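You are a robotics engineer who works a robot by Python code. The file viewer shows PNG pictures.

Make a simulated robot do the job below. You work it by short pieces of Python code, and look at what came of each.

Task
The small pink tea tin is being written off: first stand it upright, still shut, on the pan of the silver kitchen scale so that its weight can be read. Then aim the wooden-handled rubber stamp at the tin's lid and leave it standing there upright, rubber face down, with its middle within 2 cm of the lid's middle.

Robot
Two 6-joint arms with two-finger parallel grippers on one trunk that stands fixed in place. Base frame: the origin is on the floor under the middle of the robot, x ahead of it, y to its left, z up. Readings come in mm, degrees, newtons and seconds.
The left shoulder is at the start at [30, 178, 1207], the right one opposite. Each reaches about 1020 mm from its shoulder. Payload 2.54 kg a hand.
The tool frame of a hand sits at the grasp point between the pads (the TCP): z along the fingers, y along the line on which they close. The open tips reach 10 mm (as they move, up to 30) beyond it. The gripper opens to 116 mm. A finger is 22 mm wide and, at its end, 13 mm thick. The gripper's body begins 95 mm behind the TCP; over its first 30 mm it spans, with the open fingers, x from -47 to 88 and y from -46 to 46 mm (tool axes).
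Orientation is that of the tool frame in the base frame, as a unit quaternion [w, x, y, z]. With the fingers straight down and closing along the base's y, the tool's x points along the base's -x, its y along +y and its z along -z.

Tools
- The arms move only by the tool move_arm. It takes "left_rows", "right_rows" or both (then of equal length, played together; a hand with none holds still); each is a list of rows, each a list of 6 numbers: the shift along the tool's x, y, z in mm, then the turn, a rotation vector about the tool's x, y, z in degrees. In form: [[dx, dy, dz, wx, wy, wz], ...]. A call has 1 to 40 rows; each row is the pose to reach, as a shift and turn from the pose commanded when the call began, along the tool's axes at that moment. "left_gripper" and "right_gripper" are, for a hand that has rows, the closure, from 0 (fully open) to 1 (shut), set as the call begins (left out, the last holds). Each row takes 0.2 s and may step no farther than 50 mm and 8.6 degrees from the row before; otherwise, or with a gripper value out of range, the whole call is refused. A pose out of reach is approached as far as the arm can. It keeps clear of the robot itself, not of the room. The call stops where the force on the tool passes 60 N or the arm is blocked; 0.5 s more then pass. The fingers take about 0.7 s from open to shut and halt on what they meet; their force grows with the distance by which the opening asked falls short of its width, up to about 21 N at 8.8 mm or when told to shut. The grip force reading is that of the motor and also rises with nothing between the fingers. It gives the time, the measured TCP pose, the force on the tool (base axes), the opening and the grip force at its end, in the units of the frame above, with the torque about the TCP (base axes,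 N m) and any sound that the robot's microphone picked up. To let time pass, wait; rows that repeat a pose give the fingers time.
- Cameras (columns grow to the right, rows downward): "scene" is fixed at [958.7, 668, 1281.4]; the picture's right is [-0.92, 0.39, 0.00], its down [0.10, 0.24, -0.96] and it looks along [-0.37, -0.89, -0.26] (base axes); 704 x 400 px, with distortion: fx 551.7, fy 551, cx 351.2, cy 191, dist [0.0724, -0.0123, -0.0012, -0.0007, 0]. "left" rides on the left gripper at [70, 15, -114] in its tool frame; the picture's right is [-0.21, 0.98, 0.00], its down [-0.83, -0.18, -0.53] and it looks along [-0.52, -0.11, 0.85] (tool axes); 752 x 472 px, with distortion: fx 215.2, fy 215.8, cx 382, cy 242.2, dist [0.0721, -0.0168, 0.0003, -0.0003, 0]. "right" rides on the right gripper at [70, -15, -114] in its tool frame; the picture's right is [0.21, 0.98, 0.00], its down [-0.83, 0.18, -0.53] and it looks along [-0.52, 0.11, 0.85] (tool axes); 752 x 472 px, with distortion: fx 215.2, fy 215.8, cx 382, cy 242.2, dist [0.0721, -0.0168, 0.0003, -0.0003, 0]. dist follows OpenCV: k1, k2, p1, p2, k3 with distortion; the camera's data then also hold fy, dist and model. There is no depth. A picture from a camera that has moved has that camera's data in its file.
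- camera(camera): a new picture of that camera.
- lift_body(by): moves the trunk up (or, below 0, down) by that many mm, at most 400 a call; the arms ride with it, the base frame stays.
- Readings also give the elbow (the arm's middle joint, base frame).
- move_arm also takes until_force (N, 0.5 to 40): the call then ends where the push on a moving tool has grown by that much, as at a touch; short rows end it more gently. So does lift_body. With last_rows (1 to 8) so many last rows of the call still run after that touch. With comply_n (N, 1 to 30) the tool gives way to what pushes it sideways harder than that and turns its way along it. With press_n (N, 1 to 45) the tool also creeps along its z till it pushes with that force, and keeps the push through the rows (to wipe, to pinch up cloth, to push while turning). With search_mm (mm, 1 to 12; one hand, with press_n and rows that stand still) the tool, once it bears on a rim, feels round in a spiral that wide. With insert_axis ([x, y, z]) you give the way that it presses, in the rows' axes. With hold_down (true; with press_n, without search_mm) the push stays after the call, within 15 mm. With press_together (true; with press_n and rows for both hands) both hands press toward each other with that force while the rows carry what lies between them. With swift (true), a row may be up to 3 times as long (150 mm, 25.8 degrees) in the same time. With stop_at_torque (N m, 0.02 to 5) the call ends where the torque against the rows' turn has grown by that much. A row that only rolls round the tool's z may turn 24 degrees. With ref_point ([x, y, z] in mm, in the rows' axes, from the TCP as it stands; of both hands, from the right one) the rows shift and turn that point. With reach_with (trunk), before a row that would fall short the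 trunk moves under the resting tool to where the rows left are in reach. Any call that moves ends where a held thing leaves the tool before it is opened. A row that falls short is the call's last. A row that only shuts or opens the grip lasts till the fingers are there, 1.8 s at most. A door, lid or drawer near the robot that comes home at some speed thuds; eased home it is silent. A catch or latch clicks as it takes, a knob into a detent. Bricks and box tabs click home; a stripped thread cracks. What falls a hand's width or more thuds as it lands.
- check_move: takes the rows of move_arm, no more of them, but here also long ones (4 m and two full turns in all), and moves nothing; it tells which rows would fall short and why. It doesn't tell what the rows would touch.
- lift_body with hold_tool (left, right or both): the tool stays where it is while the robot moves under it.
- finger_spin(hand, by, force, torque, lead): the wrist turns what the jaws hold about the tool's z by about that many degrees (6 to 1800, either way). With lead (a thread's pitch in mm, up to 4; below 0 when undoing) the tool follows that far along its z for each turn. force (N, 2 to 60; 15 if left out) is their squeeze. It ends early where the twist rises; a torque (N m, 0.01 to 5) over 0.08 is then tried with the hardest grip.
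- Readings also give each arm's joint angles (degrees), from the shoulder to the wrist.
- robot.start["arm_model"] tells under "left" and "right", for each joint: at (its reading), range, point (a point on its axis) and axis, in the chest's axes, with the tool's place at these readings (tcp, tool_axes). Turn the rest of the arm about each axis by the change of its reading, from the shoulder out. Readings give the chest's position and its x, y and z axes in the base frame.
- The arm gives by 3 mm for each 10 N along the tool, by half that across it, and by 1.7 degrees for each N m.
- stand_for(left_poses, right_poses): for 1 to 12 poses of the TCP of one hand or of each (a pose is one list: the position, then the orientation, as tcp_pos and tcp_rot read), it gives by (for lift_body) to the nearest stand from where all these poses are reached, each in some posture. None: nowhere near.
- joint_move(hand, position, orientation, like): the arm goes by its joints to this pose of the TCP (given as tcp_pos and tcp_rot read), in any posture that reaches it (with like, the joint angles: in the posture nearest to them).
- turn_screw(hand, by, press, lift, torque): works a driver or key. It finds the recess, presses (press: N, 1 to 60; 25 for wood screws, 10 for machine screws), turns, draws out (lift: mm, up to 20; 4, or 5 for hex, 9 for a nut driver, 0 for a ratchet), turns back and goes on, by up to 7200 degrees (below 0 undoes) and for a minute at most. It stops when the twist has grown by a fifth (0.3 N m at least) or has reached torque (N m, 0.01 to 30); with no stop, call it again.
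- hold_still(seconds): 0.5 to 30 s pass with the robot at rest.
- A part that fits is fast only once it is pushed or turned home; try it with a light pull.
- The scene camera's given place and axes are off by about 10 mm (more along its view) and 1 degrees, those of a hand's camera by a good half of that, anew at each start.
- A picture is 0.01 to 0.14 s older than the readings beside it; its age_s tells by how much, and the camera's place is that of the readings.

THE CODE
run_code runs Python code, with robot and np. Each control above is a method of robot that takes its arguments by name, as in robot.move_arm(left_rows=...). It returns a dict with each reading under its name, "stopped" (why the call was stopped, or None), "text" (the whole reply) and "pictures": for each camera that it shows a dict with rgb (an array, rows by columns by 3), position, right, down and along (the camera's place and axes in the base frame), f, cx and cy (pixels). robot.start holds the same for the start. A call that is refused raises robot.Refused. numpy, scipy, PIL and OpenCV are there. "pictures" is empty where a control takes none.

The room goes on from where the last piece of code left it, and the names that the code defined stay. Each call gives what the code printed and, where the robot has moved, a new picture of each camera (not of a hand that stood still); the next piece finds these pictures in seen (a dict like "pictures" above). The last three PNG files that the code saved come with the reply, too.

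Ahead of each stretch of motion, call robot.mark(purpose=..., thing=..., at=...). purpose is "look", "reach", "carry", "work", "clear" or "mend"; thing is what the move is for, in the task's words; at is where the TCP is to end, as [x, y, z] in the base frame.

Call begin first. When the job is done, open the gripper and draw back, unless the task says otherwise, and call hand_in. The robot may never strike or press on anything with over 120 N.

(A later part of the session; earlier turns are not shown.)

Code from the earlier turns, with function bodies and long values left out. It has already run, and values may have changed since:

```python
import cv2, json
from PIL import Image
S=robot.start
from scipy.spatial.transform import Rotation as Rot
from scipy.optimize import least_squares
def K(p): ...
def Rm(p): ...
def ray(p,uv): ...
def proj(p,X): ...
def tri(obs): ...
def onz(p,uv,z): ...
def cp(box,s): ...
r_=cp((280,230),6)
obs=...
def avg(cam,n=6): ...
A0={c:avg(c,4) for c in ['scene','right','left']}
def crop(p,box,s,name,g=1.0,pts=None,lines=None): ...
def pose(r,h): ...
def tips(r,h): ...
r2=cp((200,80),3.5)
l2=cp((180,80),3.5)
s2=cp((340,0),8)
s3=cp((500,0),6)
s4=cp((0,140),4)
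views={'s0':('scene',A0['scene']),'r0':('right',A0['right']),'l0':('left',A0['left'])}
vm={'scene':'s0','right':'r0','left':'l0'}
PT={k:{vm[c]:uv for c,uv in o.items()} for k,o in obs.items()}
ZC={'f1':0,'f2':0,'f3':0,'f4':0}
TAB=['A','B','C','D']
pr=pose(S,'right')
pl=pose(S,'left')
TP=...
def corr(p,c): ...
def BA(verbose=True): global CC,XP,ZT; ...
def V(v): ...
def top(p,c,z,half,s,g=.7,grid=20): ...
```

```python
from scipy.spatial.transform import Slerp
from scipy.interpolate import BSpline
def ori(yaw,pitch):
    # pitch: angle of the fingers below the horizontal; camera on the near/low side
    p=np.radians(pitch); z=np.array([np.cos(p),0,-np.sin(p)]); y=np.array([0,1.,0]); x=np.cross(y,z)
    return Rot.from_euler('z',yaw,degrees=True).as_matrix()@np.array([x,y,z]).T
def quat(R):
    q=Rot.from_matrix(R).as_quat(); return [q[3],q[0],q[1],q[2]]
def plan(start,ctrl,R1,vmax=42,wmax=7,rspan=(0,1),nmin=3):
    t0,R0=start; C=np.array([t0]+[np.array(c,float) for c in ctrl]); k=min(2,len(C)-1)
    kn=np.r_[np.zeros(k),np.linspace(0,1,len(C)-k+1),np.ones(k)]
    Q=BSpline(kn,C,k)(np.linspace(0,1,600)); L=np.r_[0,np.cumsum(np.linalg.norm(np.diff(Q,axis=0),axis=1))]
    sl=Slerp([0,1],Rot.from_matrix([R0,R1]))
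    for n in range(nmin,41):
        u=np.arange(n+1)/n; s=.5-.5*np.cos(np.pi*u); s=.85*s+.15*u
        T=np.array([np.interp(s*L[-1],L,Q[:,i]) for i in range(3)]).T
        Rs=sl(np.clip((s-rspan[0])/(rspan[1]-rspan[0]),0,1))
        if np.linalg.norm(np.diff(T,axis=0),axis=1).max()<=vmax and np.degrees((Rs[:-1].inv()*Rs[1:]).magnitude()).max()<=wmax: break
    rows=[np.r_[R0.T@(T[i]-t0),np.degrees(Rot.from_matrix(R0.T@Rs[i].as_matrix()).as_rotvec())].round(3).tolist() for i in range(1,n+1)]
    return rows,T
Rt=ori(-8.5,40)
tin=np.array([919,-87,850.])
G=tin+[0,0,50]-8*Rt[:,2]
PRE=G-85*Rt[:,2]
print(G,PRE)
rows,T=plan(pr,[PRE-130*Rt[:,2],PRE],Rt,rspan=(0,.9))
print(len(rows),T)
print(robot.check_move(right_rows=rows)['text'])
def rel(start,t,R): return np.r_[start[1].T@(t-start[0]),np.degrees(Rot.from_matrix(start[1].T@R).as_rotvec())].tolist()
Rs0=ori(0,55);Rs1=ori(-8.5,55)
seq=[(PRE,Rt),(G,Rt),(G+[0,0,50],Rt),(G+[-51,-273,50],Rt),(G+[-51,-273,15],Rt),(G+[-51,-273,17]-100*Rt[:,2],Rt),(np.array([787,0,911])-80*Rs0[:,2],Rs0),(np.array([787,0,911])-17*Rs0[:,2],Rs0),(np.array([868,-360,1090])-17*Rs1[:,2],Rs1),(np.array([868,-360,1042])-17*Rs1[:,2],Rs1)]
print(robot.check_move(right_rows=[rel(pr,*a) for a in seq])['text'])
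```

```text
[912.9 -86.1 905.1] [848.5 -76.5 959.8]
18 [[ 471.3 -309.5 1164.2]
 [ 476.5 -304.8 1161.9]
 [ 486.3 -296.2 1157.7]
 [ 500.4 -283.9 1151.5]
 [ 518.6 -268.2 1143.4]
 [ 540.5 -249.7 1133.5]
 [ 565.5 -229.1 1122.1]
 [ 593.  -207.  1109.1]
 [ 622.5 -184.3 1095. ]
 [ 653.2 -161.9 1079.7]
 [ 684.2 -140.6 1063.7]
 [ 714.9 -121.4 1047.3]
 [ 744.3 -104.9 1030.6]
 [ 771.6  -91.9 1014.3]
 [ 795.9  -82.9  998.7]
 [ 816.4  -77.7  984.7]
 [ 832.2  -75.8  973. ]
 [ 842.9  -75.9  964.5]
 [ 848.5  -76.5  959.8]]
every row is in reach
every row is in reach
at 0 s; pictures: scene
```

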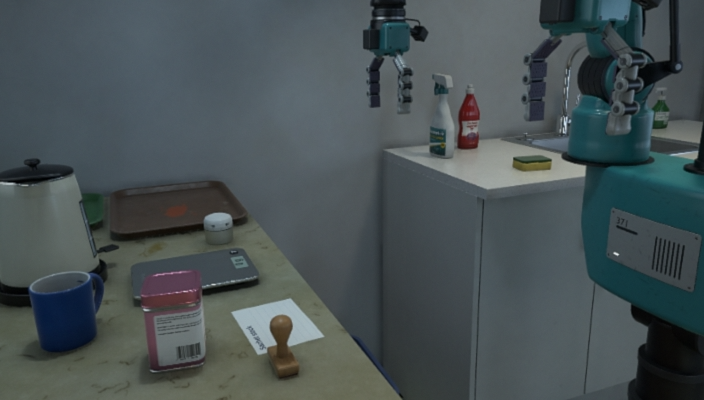

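```python
robot.mark(purpose='reach',thing='small pink tea tin',at=G.round(1).tolist())
r=robot.move_arm(right_rows=rows,right_gripper=0)
print(r['text'])
```

```text
time_s: 4.9
left_tcp_pos: [467.9, 168.3, 1194.2]
left_tcp_rot: [-0.001, 0.0, 1.0, 0.0]
left_wrist_force: [-0.2, -0.2, -0.1]
left_wrist_torque: [0.03, -0.01, 0.0]
left_width: 115.9
left_gripper_force: 0.1
left_joint angles: [-1.4, 4.9, 0.0, 111.3, 0.0, 89.9, 1.4]
left_elbow: [59.0, 178.2, 1560.9]
right_tcp_pos: [845.0, -73.2, 964.8]
right_tcp_rot: [0.42, 0.067, 0.905, -0.029]
right_wrist_force: [0.7, -0.1, -0.2]
right_wrist_torque: [0.04, -0.01, -0.02]
right_width: 116.1
right_gripper_force: 0.1
right_joint angles: [-11.8, 63.8, 0.0, 137.0, -22.1, 43.9, 29.7]
right_elbow: [342.0, -114.4, 1364.6]
right joints allow a turn about the tool's z of: [140.0, -200.0]
trunk travel left (down, up): [-255.0, 285.0]
chest position: [3.1, 0.3, 1205.6]
chest axes: [[1.0, 0.0, -0.0031], [0.0, 1.0, -0.0004], [0.0031, 0.0004, 1.0]]
at 5 s; pictures: scene, right
```

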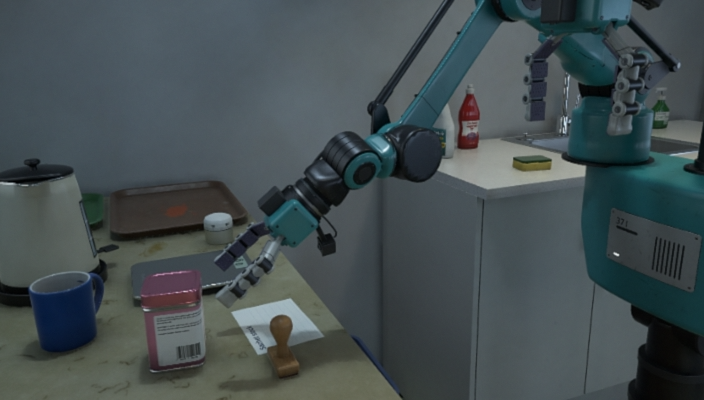

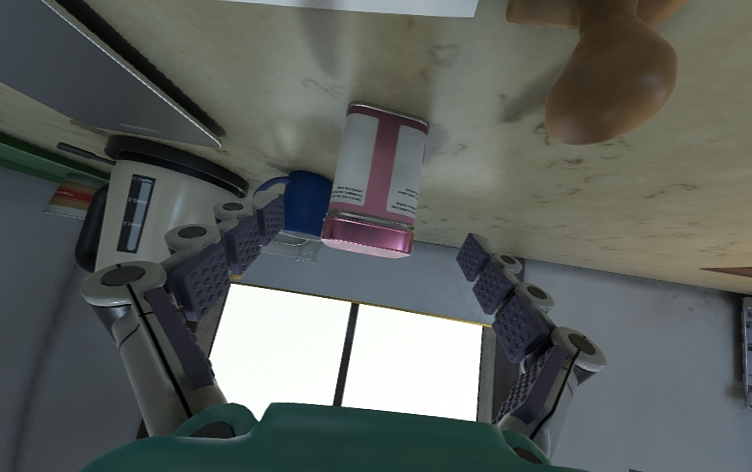

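```python
c=robot.camera(camera='right');print(c['text'])
views['r1']=('right',avg('right',3));views['s1']=('scene',avg('scene',3))
print(views['r1'][1]['position'], r['pictures'].get('right',{}).get('position'))
def rsq(c,z,yaw,a,b=None,rad=10):
    b=a if b is None else b;P=[]
    for sx,sy,t0 in((1,1,0),(-1,1,90),(-1,-1,180),(1,-1,270)):
        for t in np.radians(np.linspace(t0,t0+90,6)): P.append([sx*(a-rad)+rad*np.cos(t),sy*(b-rad)+rad*np.sin(t),0])
    P.append(P[0]);return Rot.from_euler('z',yaw,degrees=True).apply(P)+[c[0],c[1],z]
def sph(p,c,rad):
    c=np.array(c,float);d=c-p['position'];D=np.linalg.norm(d);d/=D;a=np.cross(d,[0,0,1]);a/=np.linalg.norm(a);b=np.cross(d,a)
    return [c-d*rad**2/D+rad*np.sqrt(1-(rad/D)**2)*(a*np.cos(t)+b*np.sin(t)) for t in np.linspace(0,2*np.pi,40)]
for v,box,s,n in(('r1',(280,0,720,290),3,'a.png'),('s1',(120,220,340,390),6,'b.png')):
    crop(V(v),box,s,n,.7,pts=tips(r,'right'),lines=[rsq(tin,z,-8.5,38) for z in(850,946,964)]+[sph(V(v),XP['knob'],15),rsq((787,0),870,0,14,30,2),rsq((787,0),850,0,14,30,2)])
```

```text
taken
[711.4 -70.8 983.9] None
at 5 s; pictures: a.png, b.png
```

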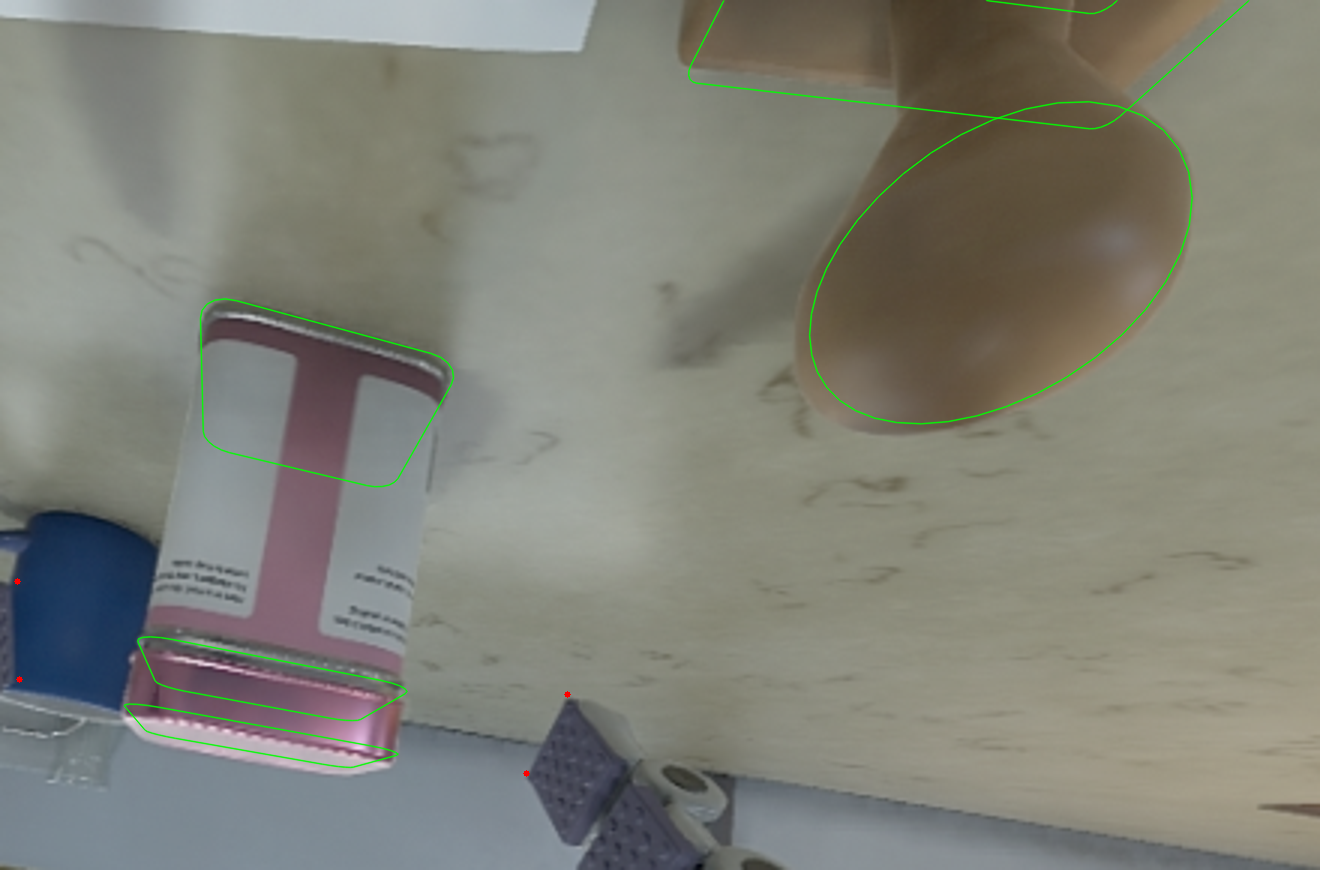

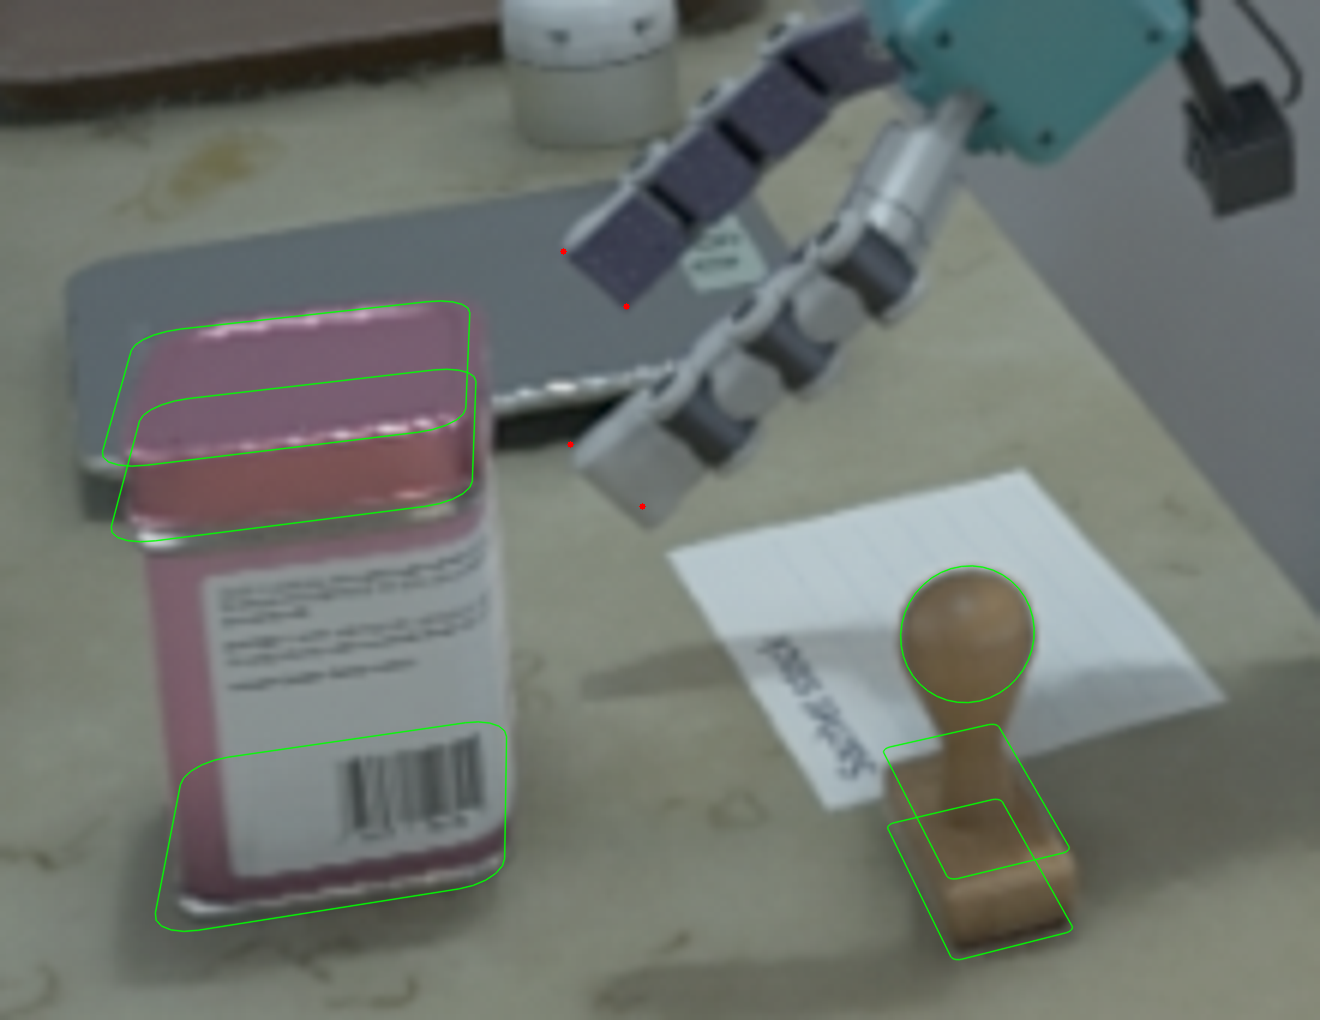

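```python
tin=np.array([916,-87,850.])
G=tin+[0,0,50]-8*Rt[:,2]
rows,T=plan(pose(r,'right'),[G],Rt,vmax=24)
r=robot.move_arm(right_rows=rows)
def show(r): print({k:r[k] for k in('stopped','time_s','right_tcp_pos','right_tcp_rot','right_wrist_force','right_wrist_torque','right_width','right_gripper_force','right_joint angles')}, [l for l in r['text'].split('\n') if 'sound' in l or 'heard' in l])
show(r);print(G,quat(Rt))
if r['stopped'] is None and np.linalg.norm(pose(r,'right')[0]-G)<5 and np.linalg.norm(r['right_wrist_force'])<4:
    r=robot.move_arm(right_rows=[[0]*6],right_gripper=1.0);print(r['text'])
```

```text
{'stopped': None, 'time_s': 6.5, 'right_tcp_pos': [913.6, -88.6, 903.7], 'right_tcp_rot': [0.424, 0.066, 0.903, -0.03], 'right_wrist_force': [-0.1, -0.8, 0.5], 'right_wrist_torque': [0.0, -0.03, 0.03], 'right_width': 116.1, 'right_gripper_force': 0.1, 'right_joint angles': [-9.6, 80.0, 0.0, 129.0, -20.4, 42.8, 27.0]} []
[909.9 -86.1 905.1] [np.float64(0.42145613974733537), np.float64(0.06716510174961955), np.float64(0.9038156083794044), np.float64(-0.03131960130660729)]
time_s: 7.8
left_tcp_pos: [468.2, 168.3, 1194.1]
left_tcp_rot: [-0.001, 0.0, 1.0, 0.0]
left_wrist_force: [-0.3, 1.1, -0.4]
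left_mean force: [-0.1, 0.18, 0.07]
left_wrist_torque: [0.01, -0.02, 0.01]
left_width: 115.9
left_gripper_force: 0.1
left_joint angles: [-1.4, 4.9, 0.0, 111.3, 0.0, 89.9, 1.4]
left_elbow: [59.0, 178.2, 1560.9]
right_tcp_pos: [914.0, -88.8, 903.4]
right_tcp_rot: [0.423, 0.066, 0.903, -0.031]
right_wrist_force: [0.8, 0.2, 0.4]
right_mean force: [0.22, 0.12, 0.27]
right_wrist_torque: [0.02, -0.05, 0.03]
right_width: 73.5
right_gripper_force: 21.4
right_joint angles: [-9.6, 80.1, 0.0, 128.9, -20.4, 42.8, 27.0]
right_elbow: [373.2, -120.1, 1269.7]
right joints allow a turn about the tool's z of: [140.0, -200.0]
trunk travel left (down, up): [-255.0, 285.0]
chest position: [3.6, 0.2, 1205.6]
chest axes: [[1.0, 0.0, -0.0035], [0.0, 1.0, -0.0004], [0.0035, 0.0004, 1.0]]
at 8 s; pictures: scene, right
```

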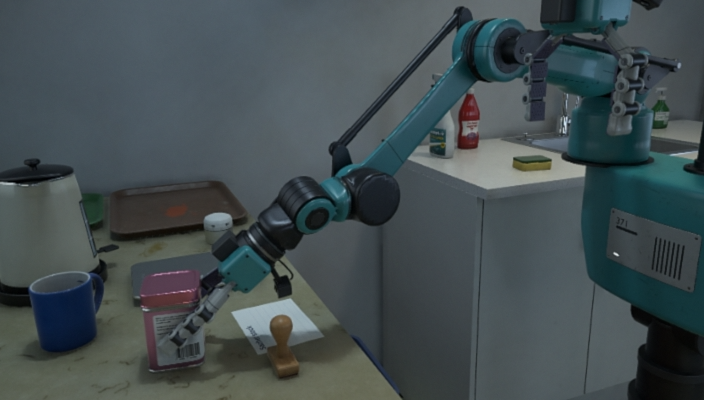

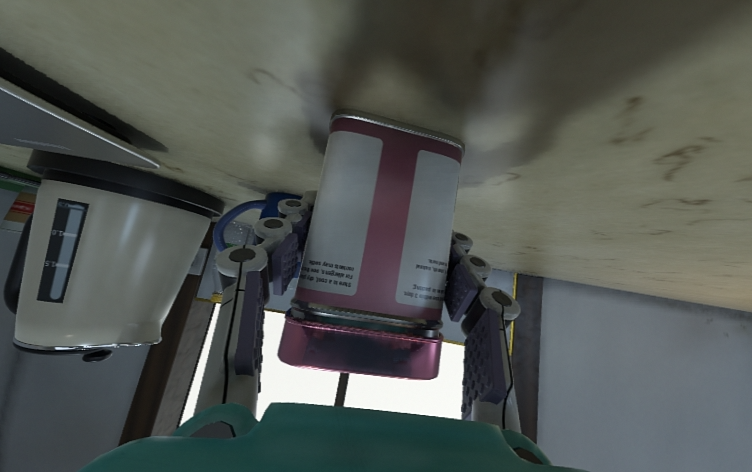

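```python
views['r2']=('right',seen['right']);views['s2']=('scene',seen['scene']);pg=pose(r,'right')
PL=np.array([866,-360,920.4])
robot.mark(purpose='carry',thing='small pink tea tin',at=PL.tolist())
t0,R0=pg
rows,T=plan(pg,[t0+[0,0,70],PL+[0,0,60],PL+[0,0,12]],R0,vmax=36)
print(T)
r=robot.move_arm(right_rows=rows);show(r)
```

```text
[[ 914.   -88.8  903.4]
 [ 913.9  -89.2  910.4]
 [ 913.4  -92.2  924. ]
 [ 911.6 -102.5  941.2]
 [ 908.  -122.6  956.7]
 [ 903.1 -150.3  967.5]
 [ 897.4 -182.3  973.8]
 [ 891.4 -216.5  976.6]
 [ 885.3 -250.7  977.1]
 [ 879.6 -283.3  975.5]
 [ 874.4 -312.7  971.1]
 [ 870.1 -336.8  963.3]
 [ 867.2 -352.9  951.6]
 [ 866.1 -359.2  939.4]
 [ 866.  -360.   932.4]]
{'stopped': None, 'time_s': 11.1, 'right_tcp_pos': [862.1, -361.7, 933.8], 'right_tcp_rot': [0.423, 0.069, 0.903, -0.034], 'right_wrist_force': [1.1, -0.3, 2.5], 'right_wrist_torque': [0.06, 0.01, -0.02], 'right_width': 73.4, 'right_gripper_force': 20.2, 'right_joint angles': [13.4, 70.3, 0.0, 135.5, 5.6, 39.9, -7.4]} []
at 11 s; pictures: scene, right
```

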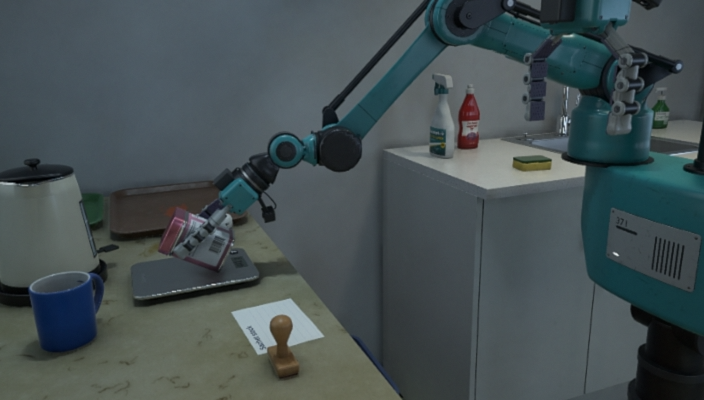

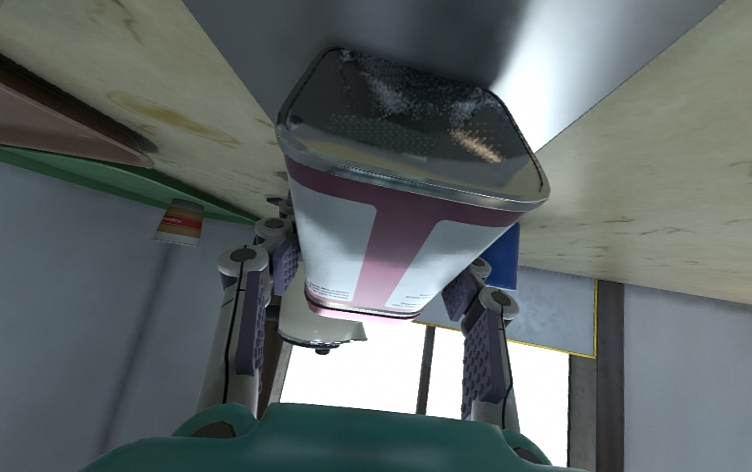

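```python
print(r['text'])
views['r3']=('right',avg('right',4));views['s3']=('scene',avg('scene',4));p3=pose(r,'right')
crop(V('s3'),(120,160,300,310),7,'a.png',.7,pts=[p3[0]])
crop(V('r3'),(200,20,580,400),3,'b.png',.6)
crop(V('s2'),(120,230,300,380),7,'c.png',.7,pts=[pg[0]])
```

```text
time_s: 11.1
left_tcp_pos: [467.5, 167.5, 1192.5]
left_tcp_rot: [-0.001, 0.0, 1.0, 0.0]
left_wrist_force: [-0.4, 0.8, -0.2]
left_wrist_torque: [-0.01, -0.02, 0.01]
left_width: 115.9
left_gripper_force: 0.0
left_joint angles: [-1.4, 4.9, 0.0, 111.3, 0.0, 89.9, 1.4]
left_elbow: [59.0, 178.2, 1560.9]
right_tcp_pos: [862.1, -361.7, 933.8]
right_tcp_rot: [0.423, 0.069, 0.903, -0.034]
right_wrist_force: [1.1, -0.3, 2.5]
right_wrist_torque: [0.06, 0.01, -0.02]
right_width: 73.4
right_gripper_force: 20.2
right_joint angles: [13.4, 70.3, 0.0, 135.5, 5.6, 39.9, -7.4]
right_elbow: [353.1, -254.6, 1325.3]
right joints allow a turn about the tool's z of: [180.0, -160.0]
trunk travel left (down, up): [-255.0, 285.0]
chest position: [3.4, -0.2, 1207.0]
chest axes: [[1.0, -0.0001, -0.003], [0.0001, 1.0, 0.0004], [0.003, -0.0004, 1.0]]
at 12 s; pictures: a.png, b.png, c.png
```

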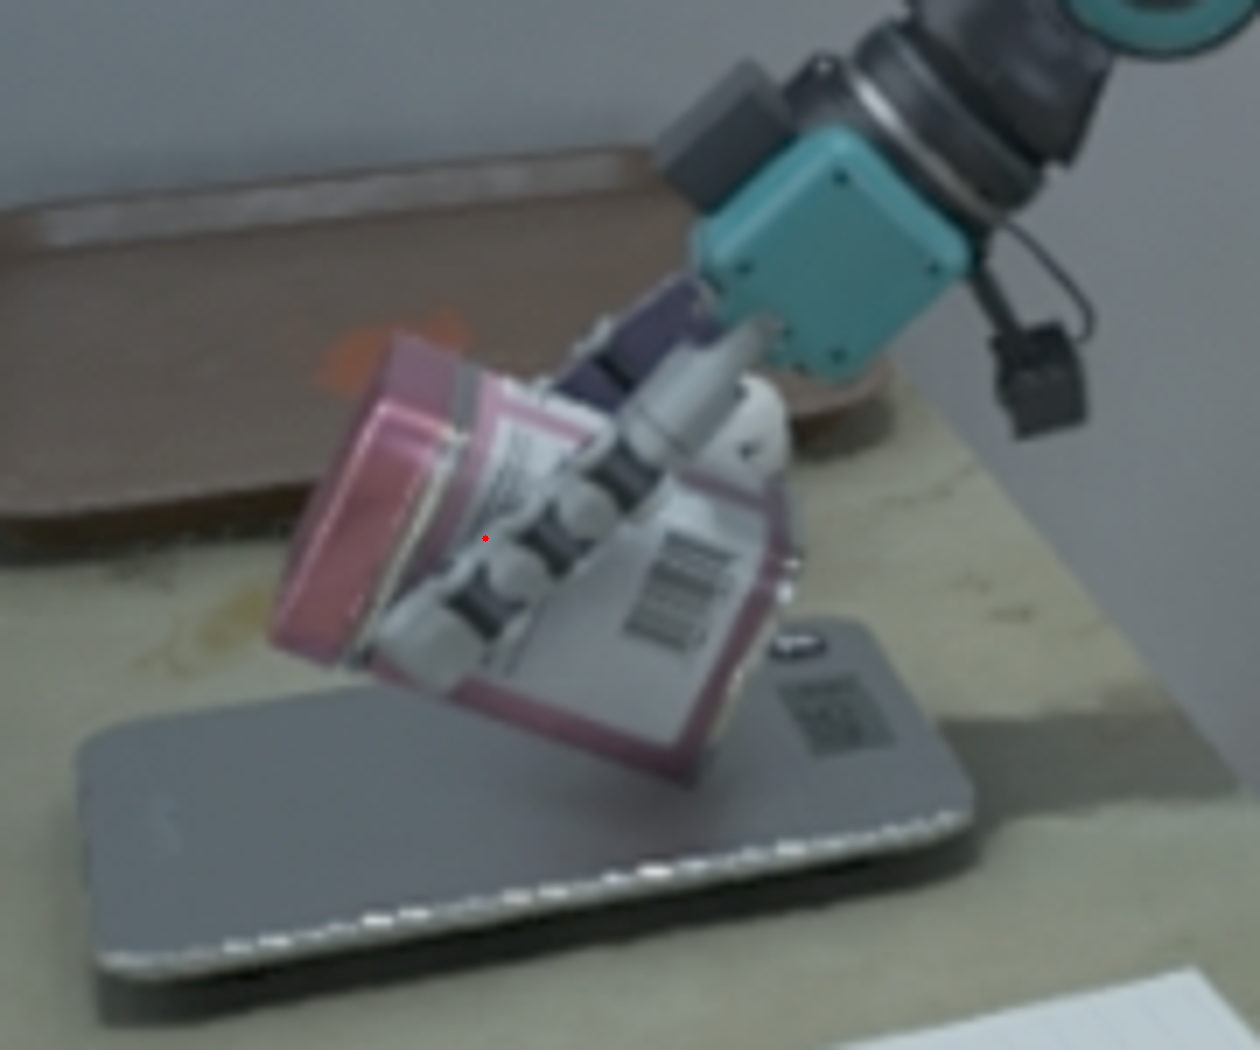

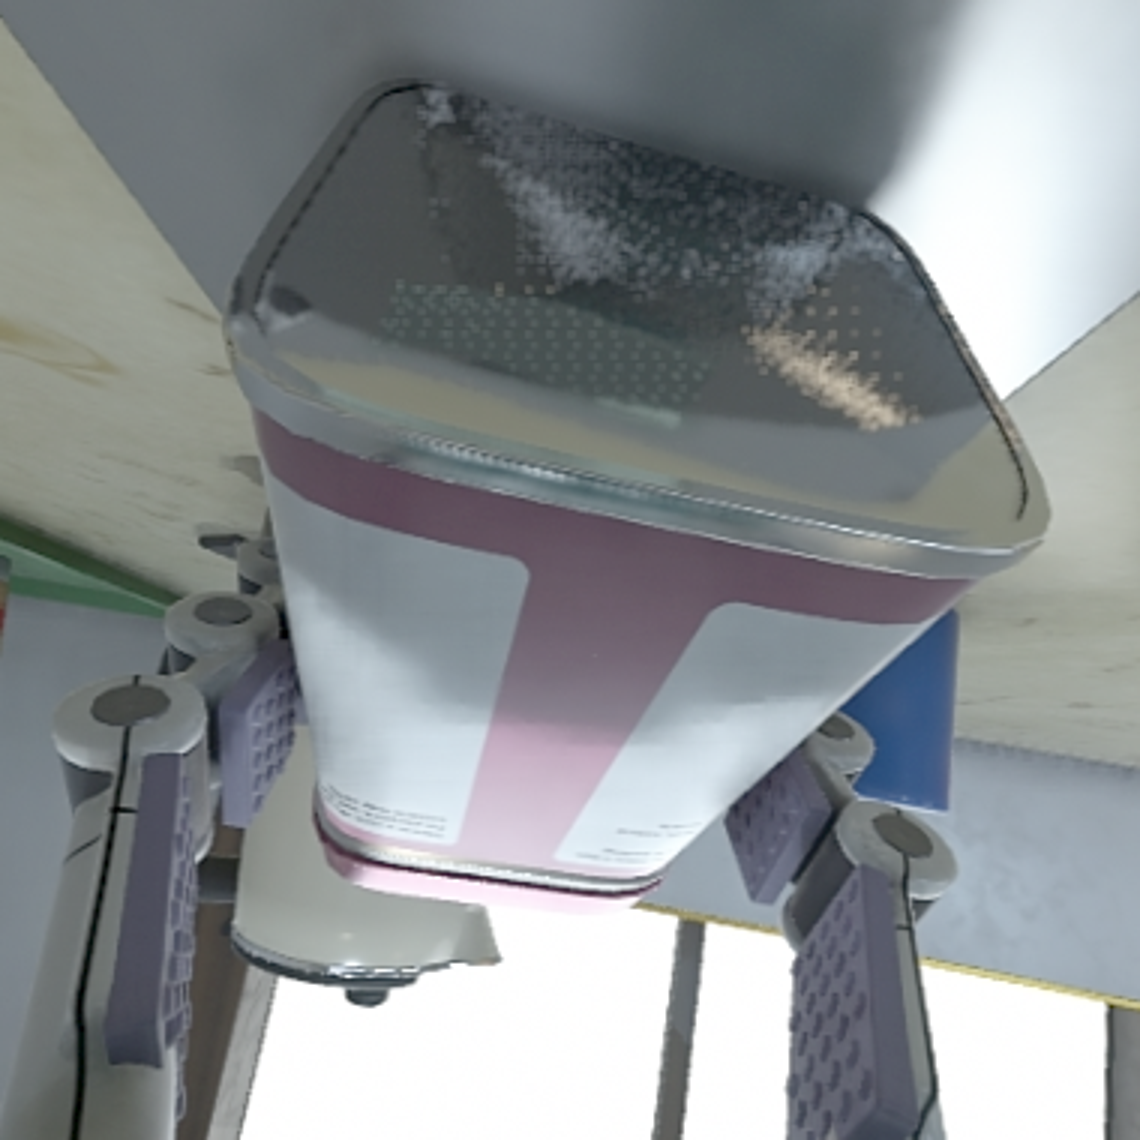

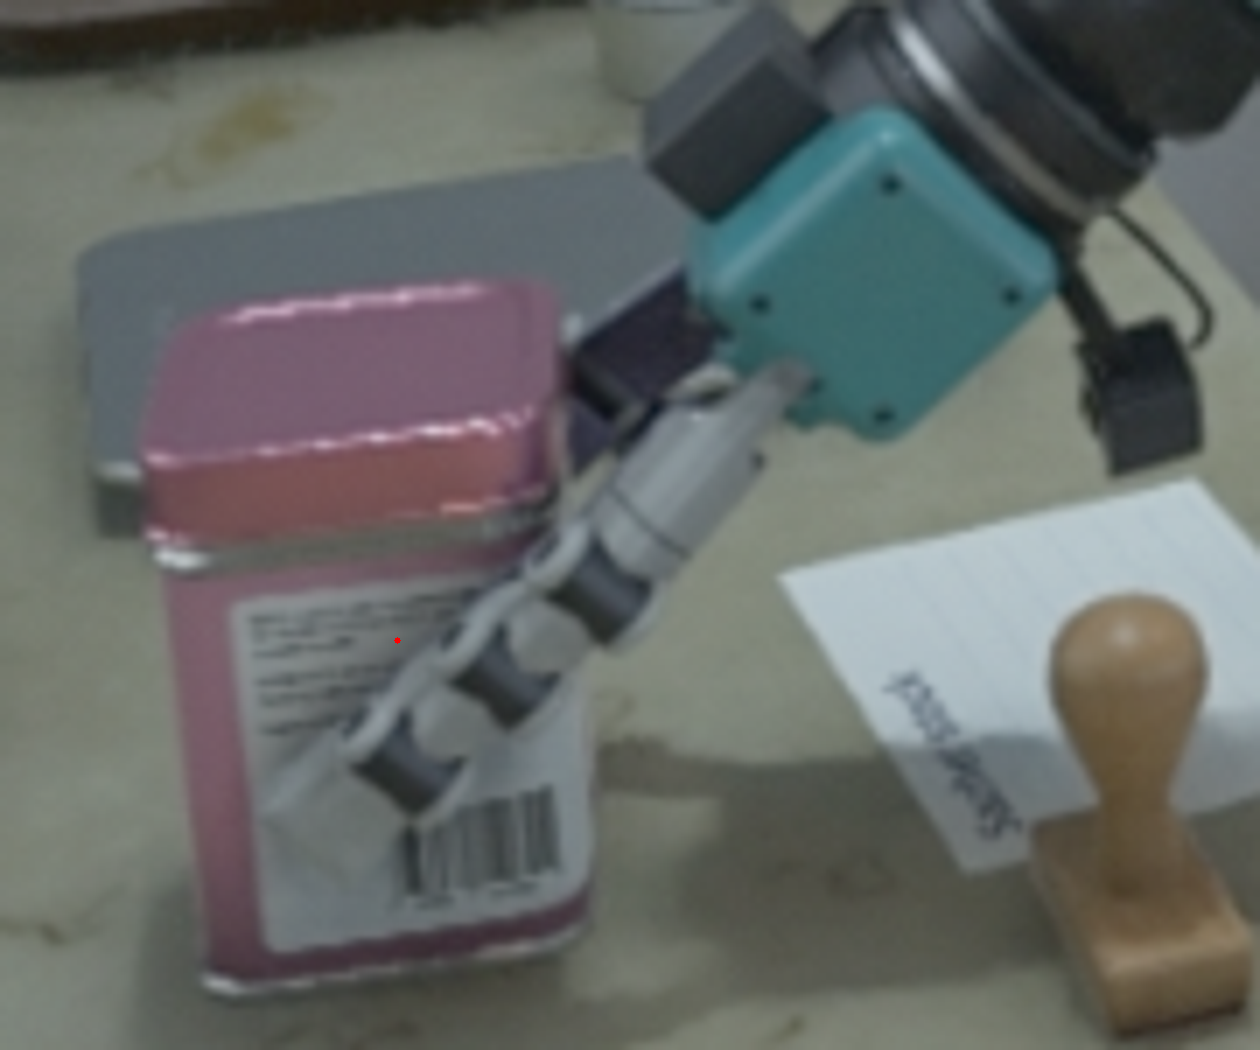

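```python
def tinlines(Rw,o,h=37.5,H=116,zs=(0,94,116)):
    L=[rsq((0,0),z,0,h,rad=11)@Rw.T+o for z in zs]; return L
def side(p,ps,yoff,c,half,s,g=.7):
    # rectified view on the vertical plane through the fingers' side; picture left = forward
    t,R=ps; y=R[:,1]; f=np.cross(y,[0,0,1]); f/=np.linalg.norm(f); up=np.cross(f,y)
    n=int(2*half*s);u=(np.arange(n)+.5)/s-half
    A,B=np.meshgrid(c[0]-u,c[1]-u)
    X=t+yoff*y+A.reshape(-1,1)*f+B.reshape(-1,1)*up
    uv=proj(p,X).reshape(n,n,2).astype(np.float32)
    im=cv2.remap((255*(p['rgb']/255.)**g).astype(np.uint8),uv[...,0],uv[...,1],cv2.INTER_CUBIC)
    for a in np.arange(-half,half+1,20):
        for b in np.arange(-half,half+1,20): cv2.circle(im,(int((a+half)*s),int((b+half)*s)),3 if a==b==0 else 1,(0,255,0),-1)
    return im
Image.fromarray(np.hstack([side(V('s2'),pg,37,(0,0),100,3.5),side(V('s3'),p3,37,(0,0),100,3.5)])).save('a.png')
# fit of bottom rim in the hand picture
r3=cp((200,20),3)
rim=[r3(*a) for a in[(415,78),(375,90),(300,180),(240,270),(225,325),(600,135),(800,190),(880,212),(940,285),(1000,390),(1040,470),(1050,520)]]
rim2=[r3(*a) for a in[(340,880),(420,900),(520,910),(600,911)]]
def tinpose(x): return Rot.from_euler('ZYX',[x[3],x[4],x[5]],degrees=True).as_matrix(),x[:3]
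def dense(L,k=15): return np.concatenate([np.linspace(a,b,k*(1 if np.linalg.norm(a-b)<10 else 15)) for a,b in zip(L[:-1],L[1:])])
def res(x):
    Rw,o=tinpose(x);L=tinlines(Rw,o);q=proj(V('r3'),dense(L[0]));q2=proj(V('r3'),dense(L[2]))
    return np.r_[[np.linalg.norm(q-u,axis=1).min() for u in rim],[np.linalg.norm(q2-u,axis=1).min() for u in rim2]]
o=least_squares(res,[805,-355,902,-8.5,62,0],diff_step=None,x_scale=1);print(o.x,o.fun);x3=o.x
Rw,ot=tinpose(x3)
crop(V('r3'),(200,20,580,400),3,'b.png',.6,lines=tinlines(Rw,ot))
crop(V('s3'),(120,160,300,310),7,'c.png',.7,lines=tinlines(Rw,ot))
print('edge',ot+Rw@[37.5,0,0],'tcp in tin',Rw.T@(p3[0]-ot))
```

```text
[ 798.9 -350.2  897.3  -10.1   60.6   -1.8] [1.3 0.6 1.2 0.8 0.3 1.2 1.2 1.5 1.9 0.7 2.2 0.7 0.9 1.9 1.  2.1]
edge [ 817.1 -353.4  864.6] tcp in tin [-0.3 -2.6 73.8]
at 12 s; pictures: a.png, b.png, c.png
```

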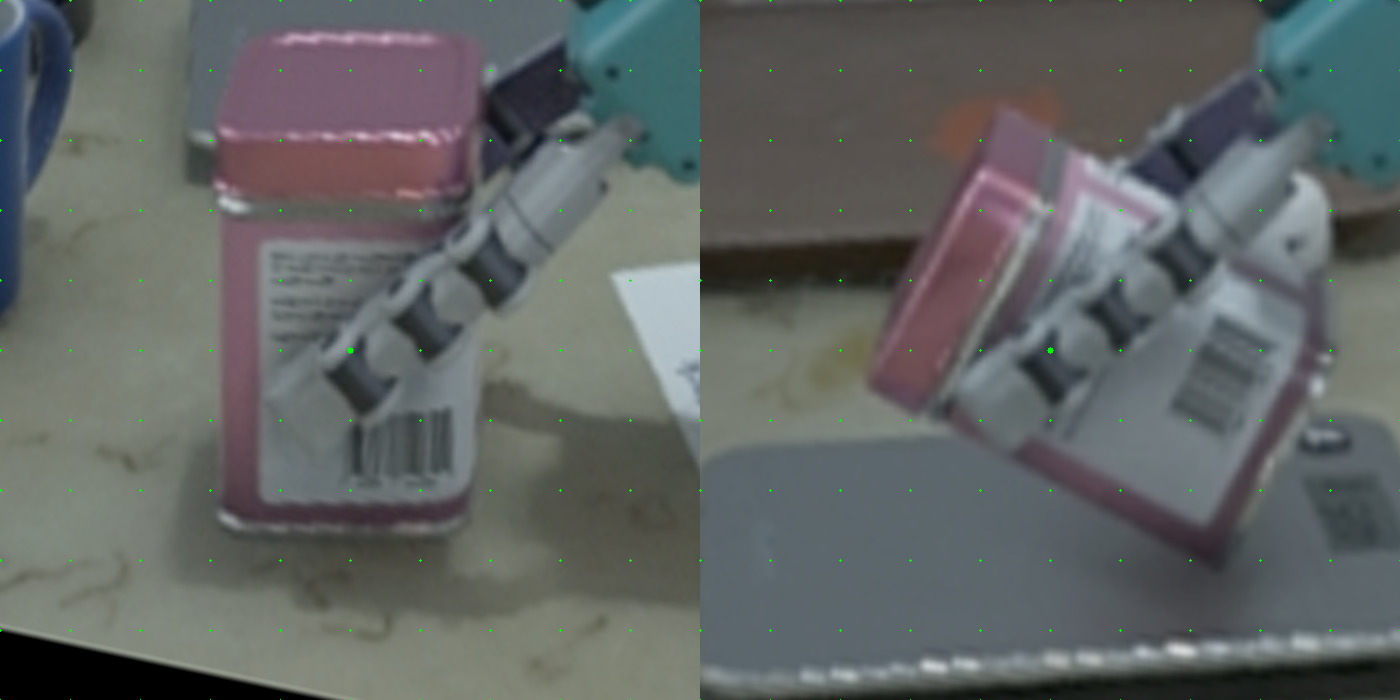

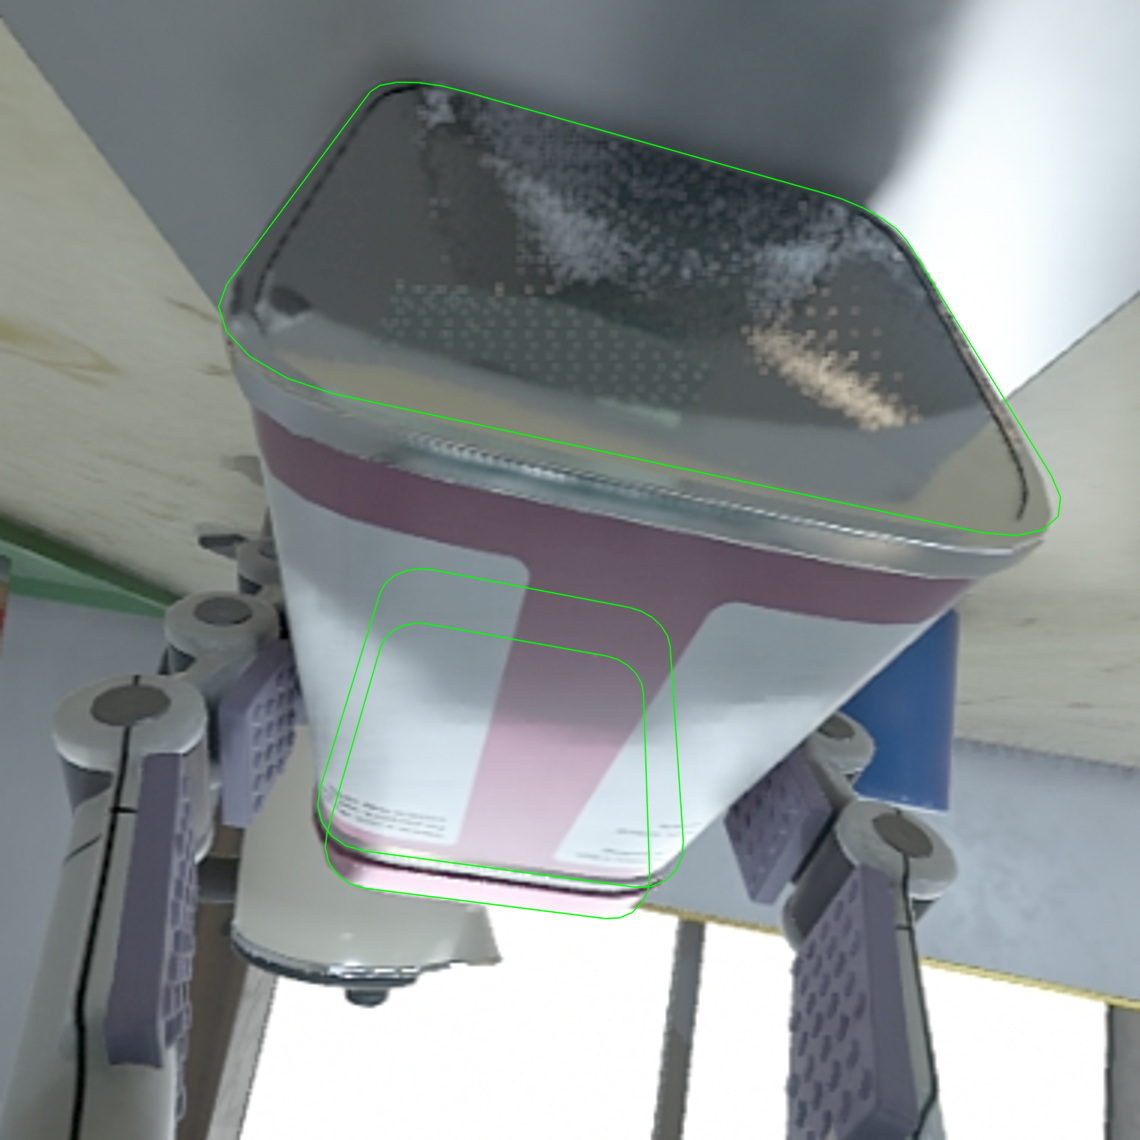

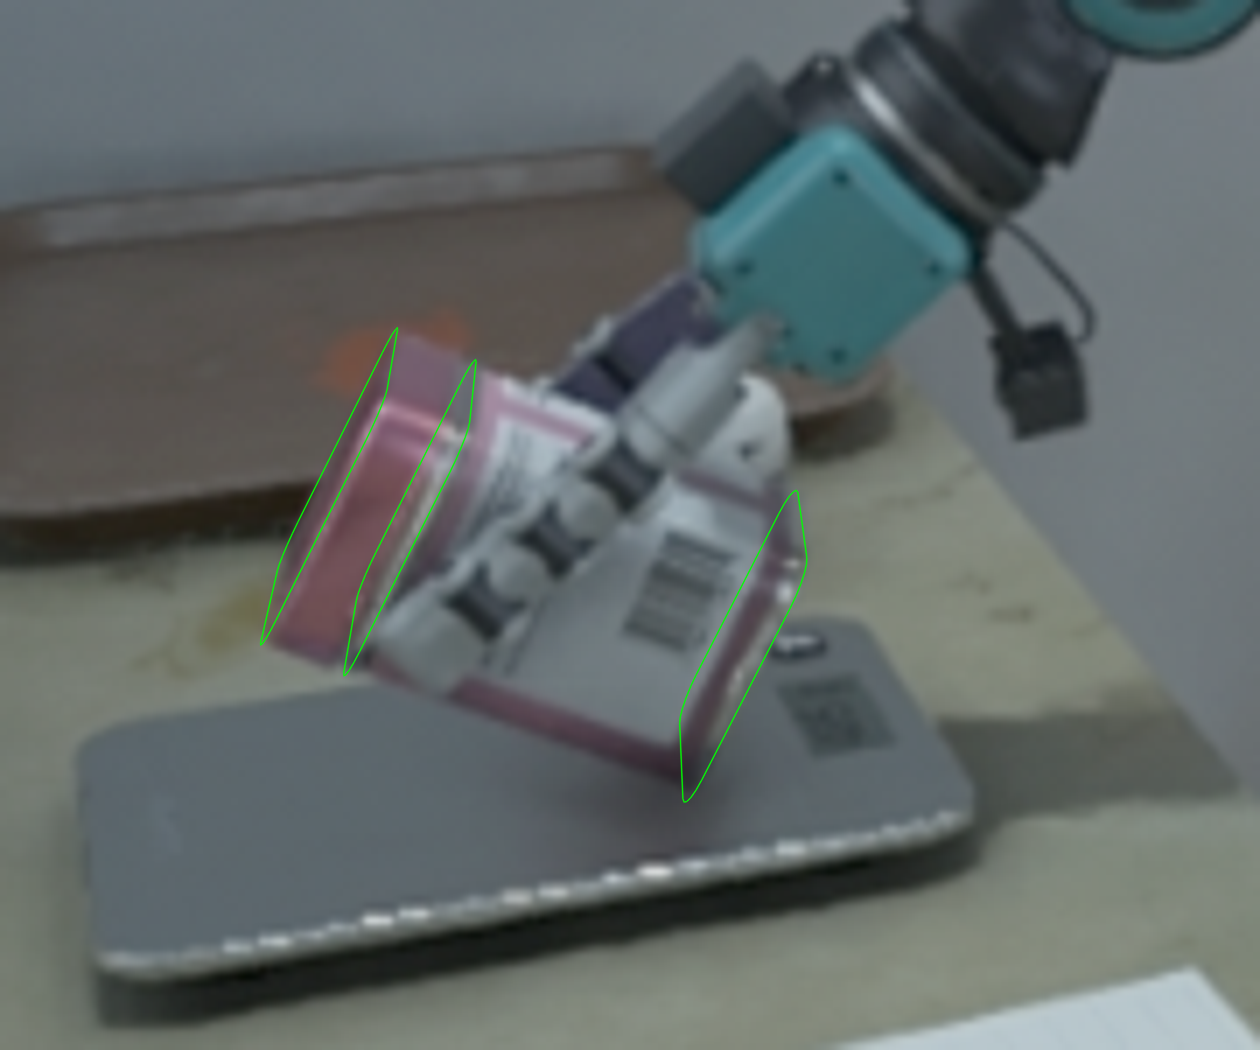

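```python
for a in[(428,520),(400,490),(385,440),(360,350),(330,240),(295,125)]:
    o_,d=ray(V('s0'),s4(*a));print(o_+d*(-437-o_[1])/d[1])
Image.fromarray(np.hstack([top(V('s3'),(775,-370),867,60,4,g=.6,grid=60),top(V('s0'),(775,-370),867,60,4,grid=60)])).save('a.png')
Image.fromarray(top(V('r0'),(980,-380),925,160,2.5)).save('b.png')
crop(V('r2'),(200,90,580,420),3.4,'c.png',.55)
```

```text
[1009.7 -437.   864.6]
[1019.7 -437.   881.9]
[1023.  -437.   907.8]
[1028.  -437.   953.5]
[1033.6 -437.  1007.5]
[1040.4 -437.  1062.4]
at 12 s; pictures: a.png, b.png, c.png
```

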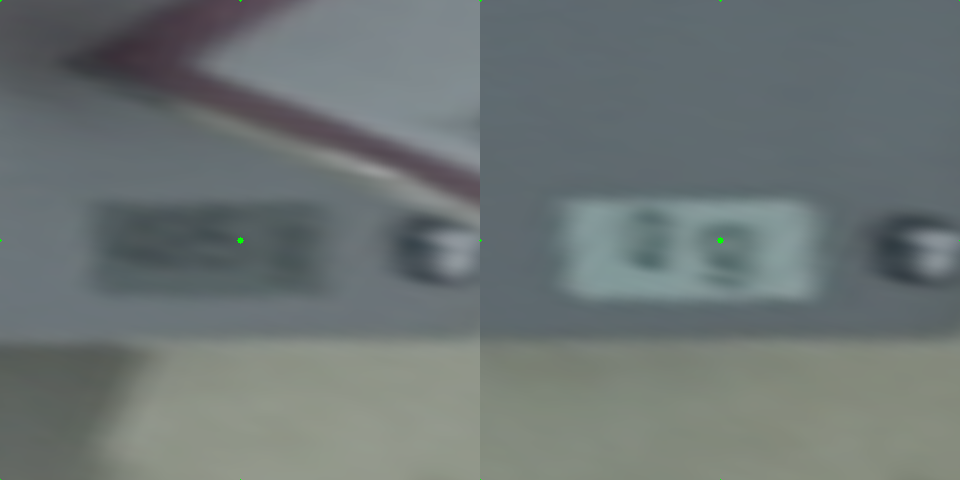

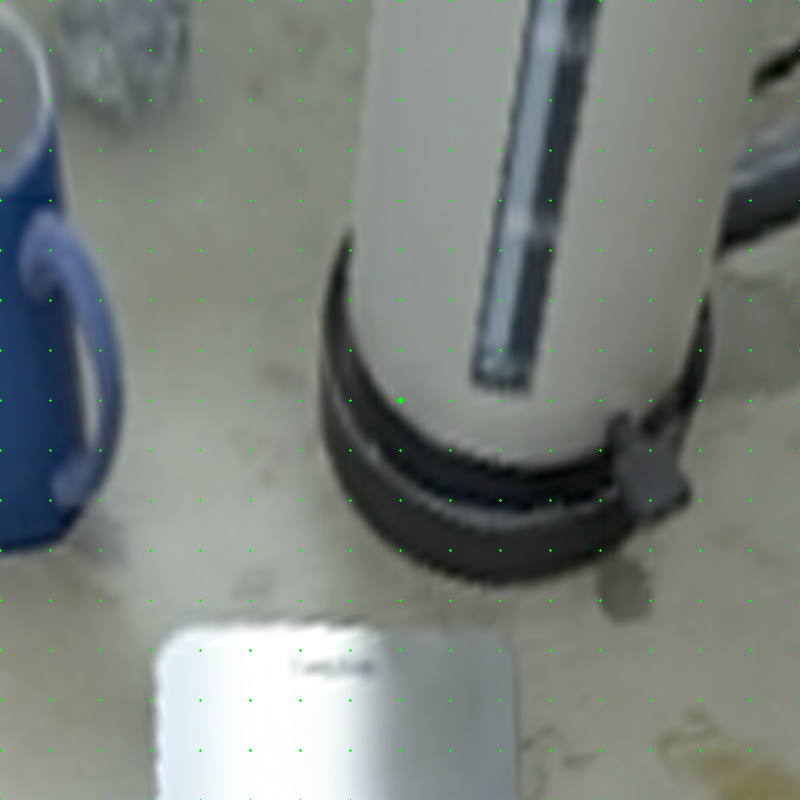

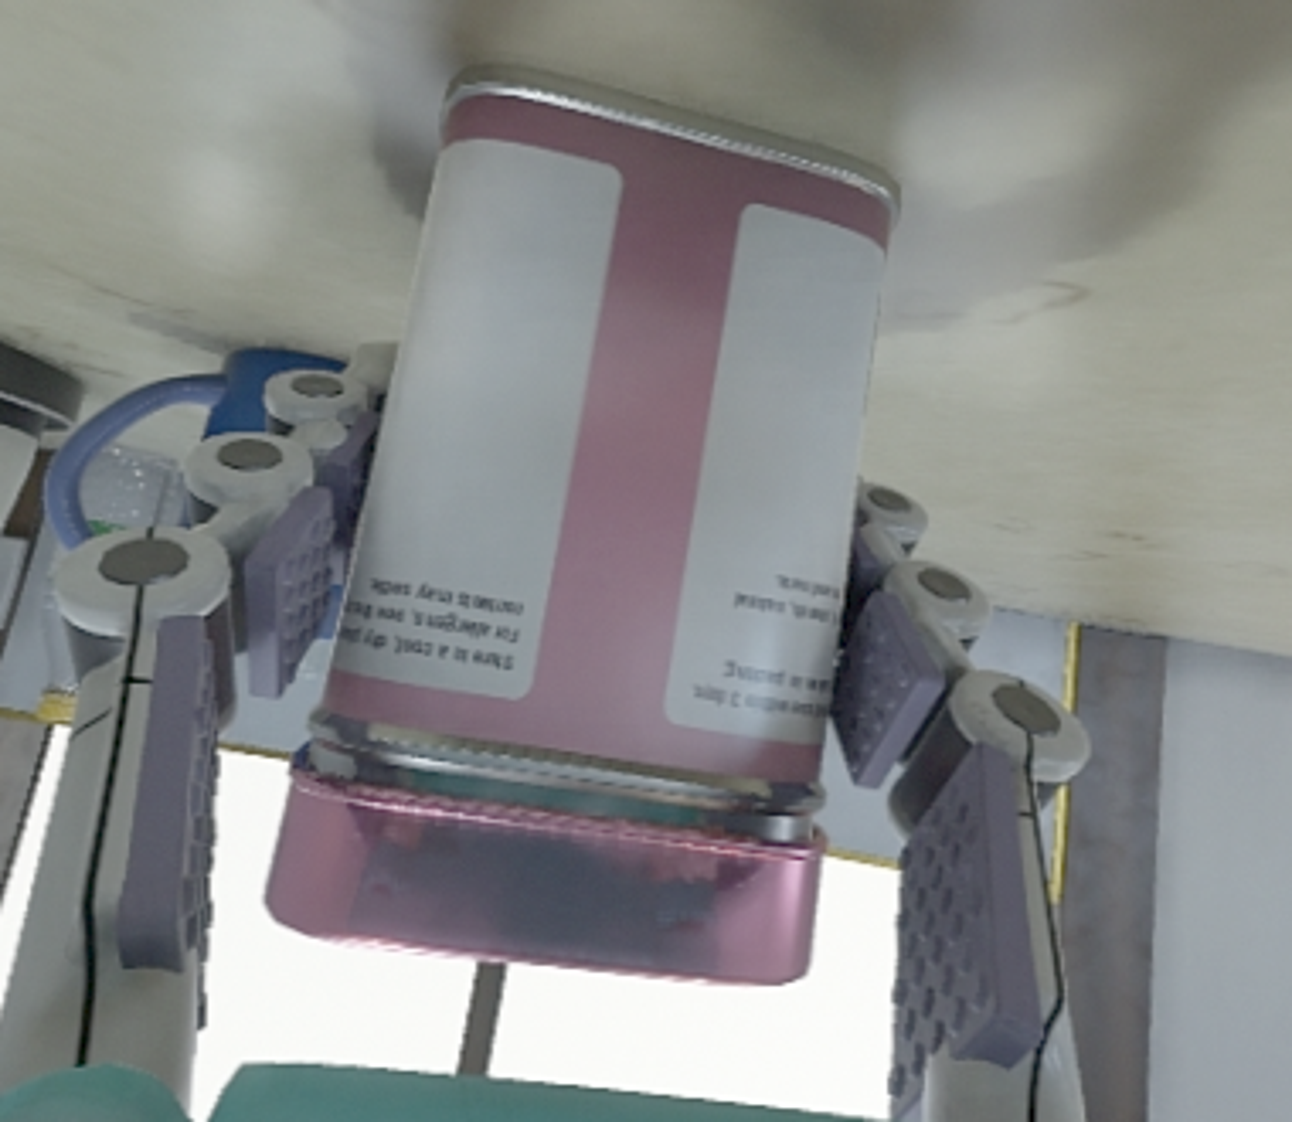

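```python
t0,R0=pose(r,'right')
H=t0+[80,-11,10]
robot.mark(purpose='mend',thing='small pink tea tin',at=H.round(1).tolist())
rows,T=plan((t0,R0),[t0+[0,0,18],H+[-15,2,8],H],R0,vmax=20)
print(T);ck=robot.check_move(right_rows=rows)['text'];print(ck)
if ck.startswith('every'):
    r=robot.move_arm(right_rows=rows);show(r)
```

```text
[[ 862.1 -361.7  933.8]
 [ 863.1 -361.8  939.5]
 [ 871.8 -363.   948.1]
 [ 888.6 -365.4  951.6]
 [ 907.6 -368.   951.4]
 [ 924.8 -370.4  949.4]
 [ 936.9 -372.   946.1]
 [ 942.1 -372.7  943.8]]
every row is in reach
{'stopped': None, 'time_s': 14.4, 'right_tcp_pos': [944.5, -369.8, 942.7], 'right_tcp_rot': [0.424, 0.068, 0.902, -0.034], 'right_wrist_force': [-0.2, -0.4, -1.6], 'right_wrist_torque': [0.03, -0.06, 0.02], 'right_width': 73.4, 'right_gripper_force': 20.5, 'right_joint angles': [12.6, 82.7, 0.0, 117.0, 4.5, 39.6, -6.1]} []
at 14 s; pictures: scene, right
```

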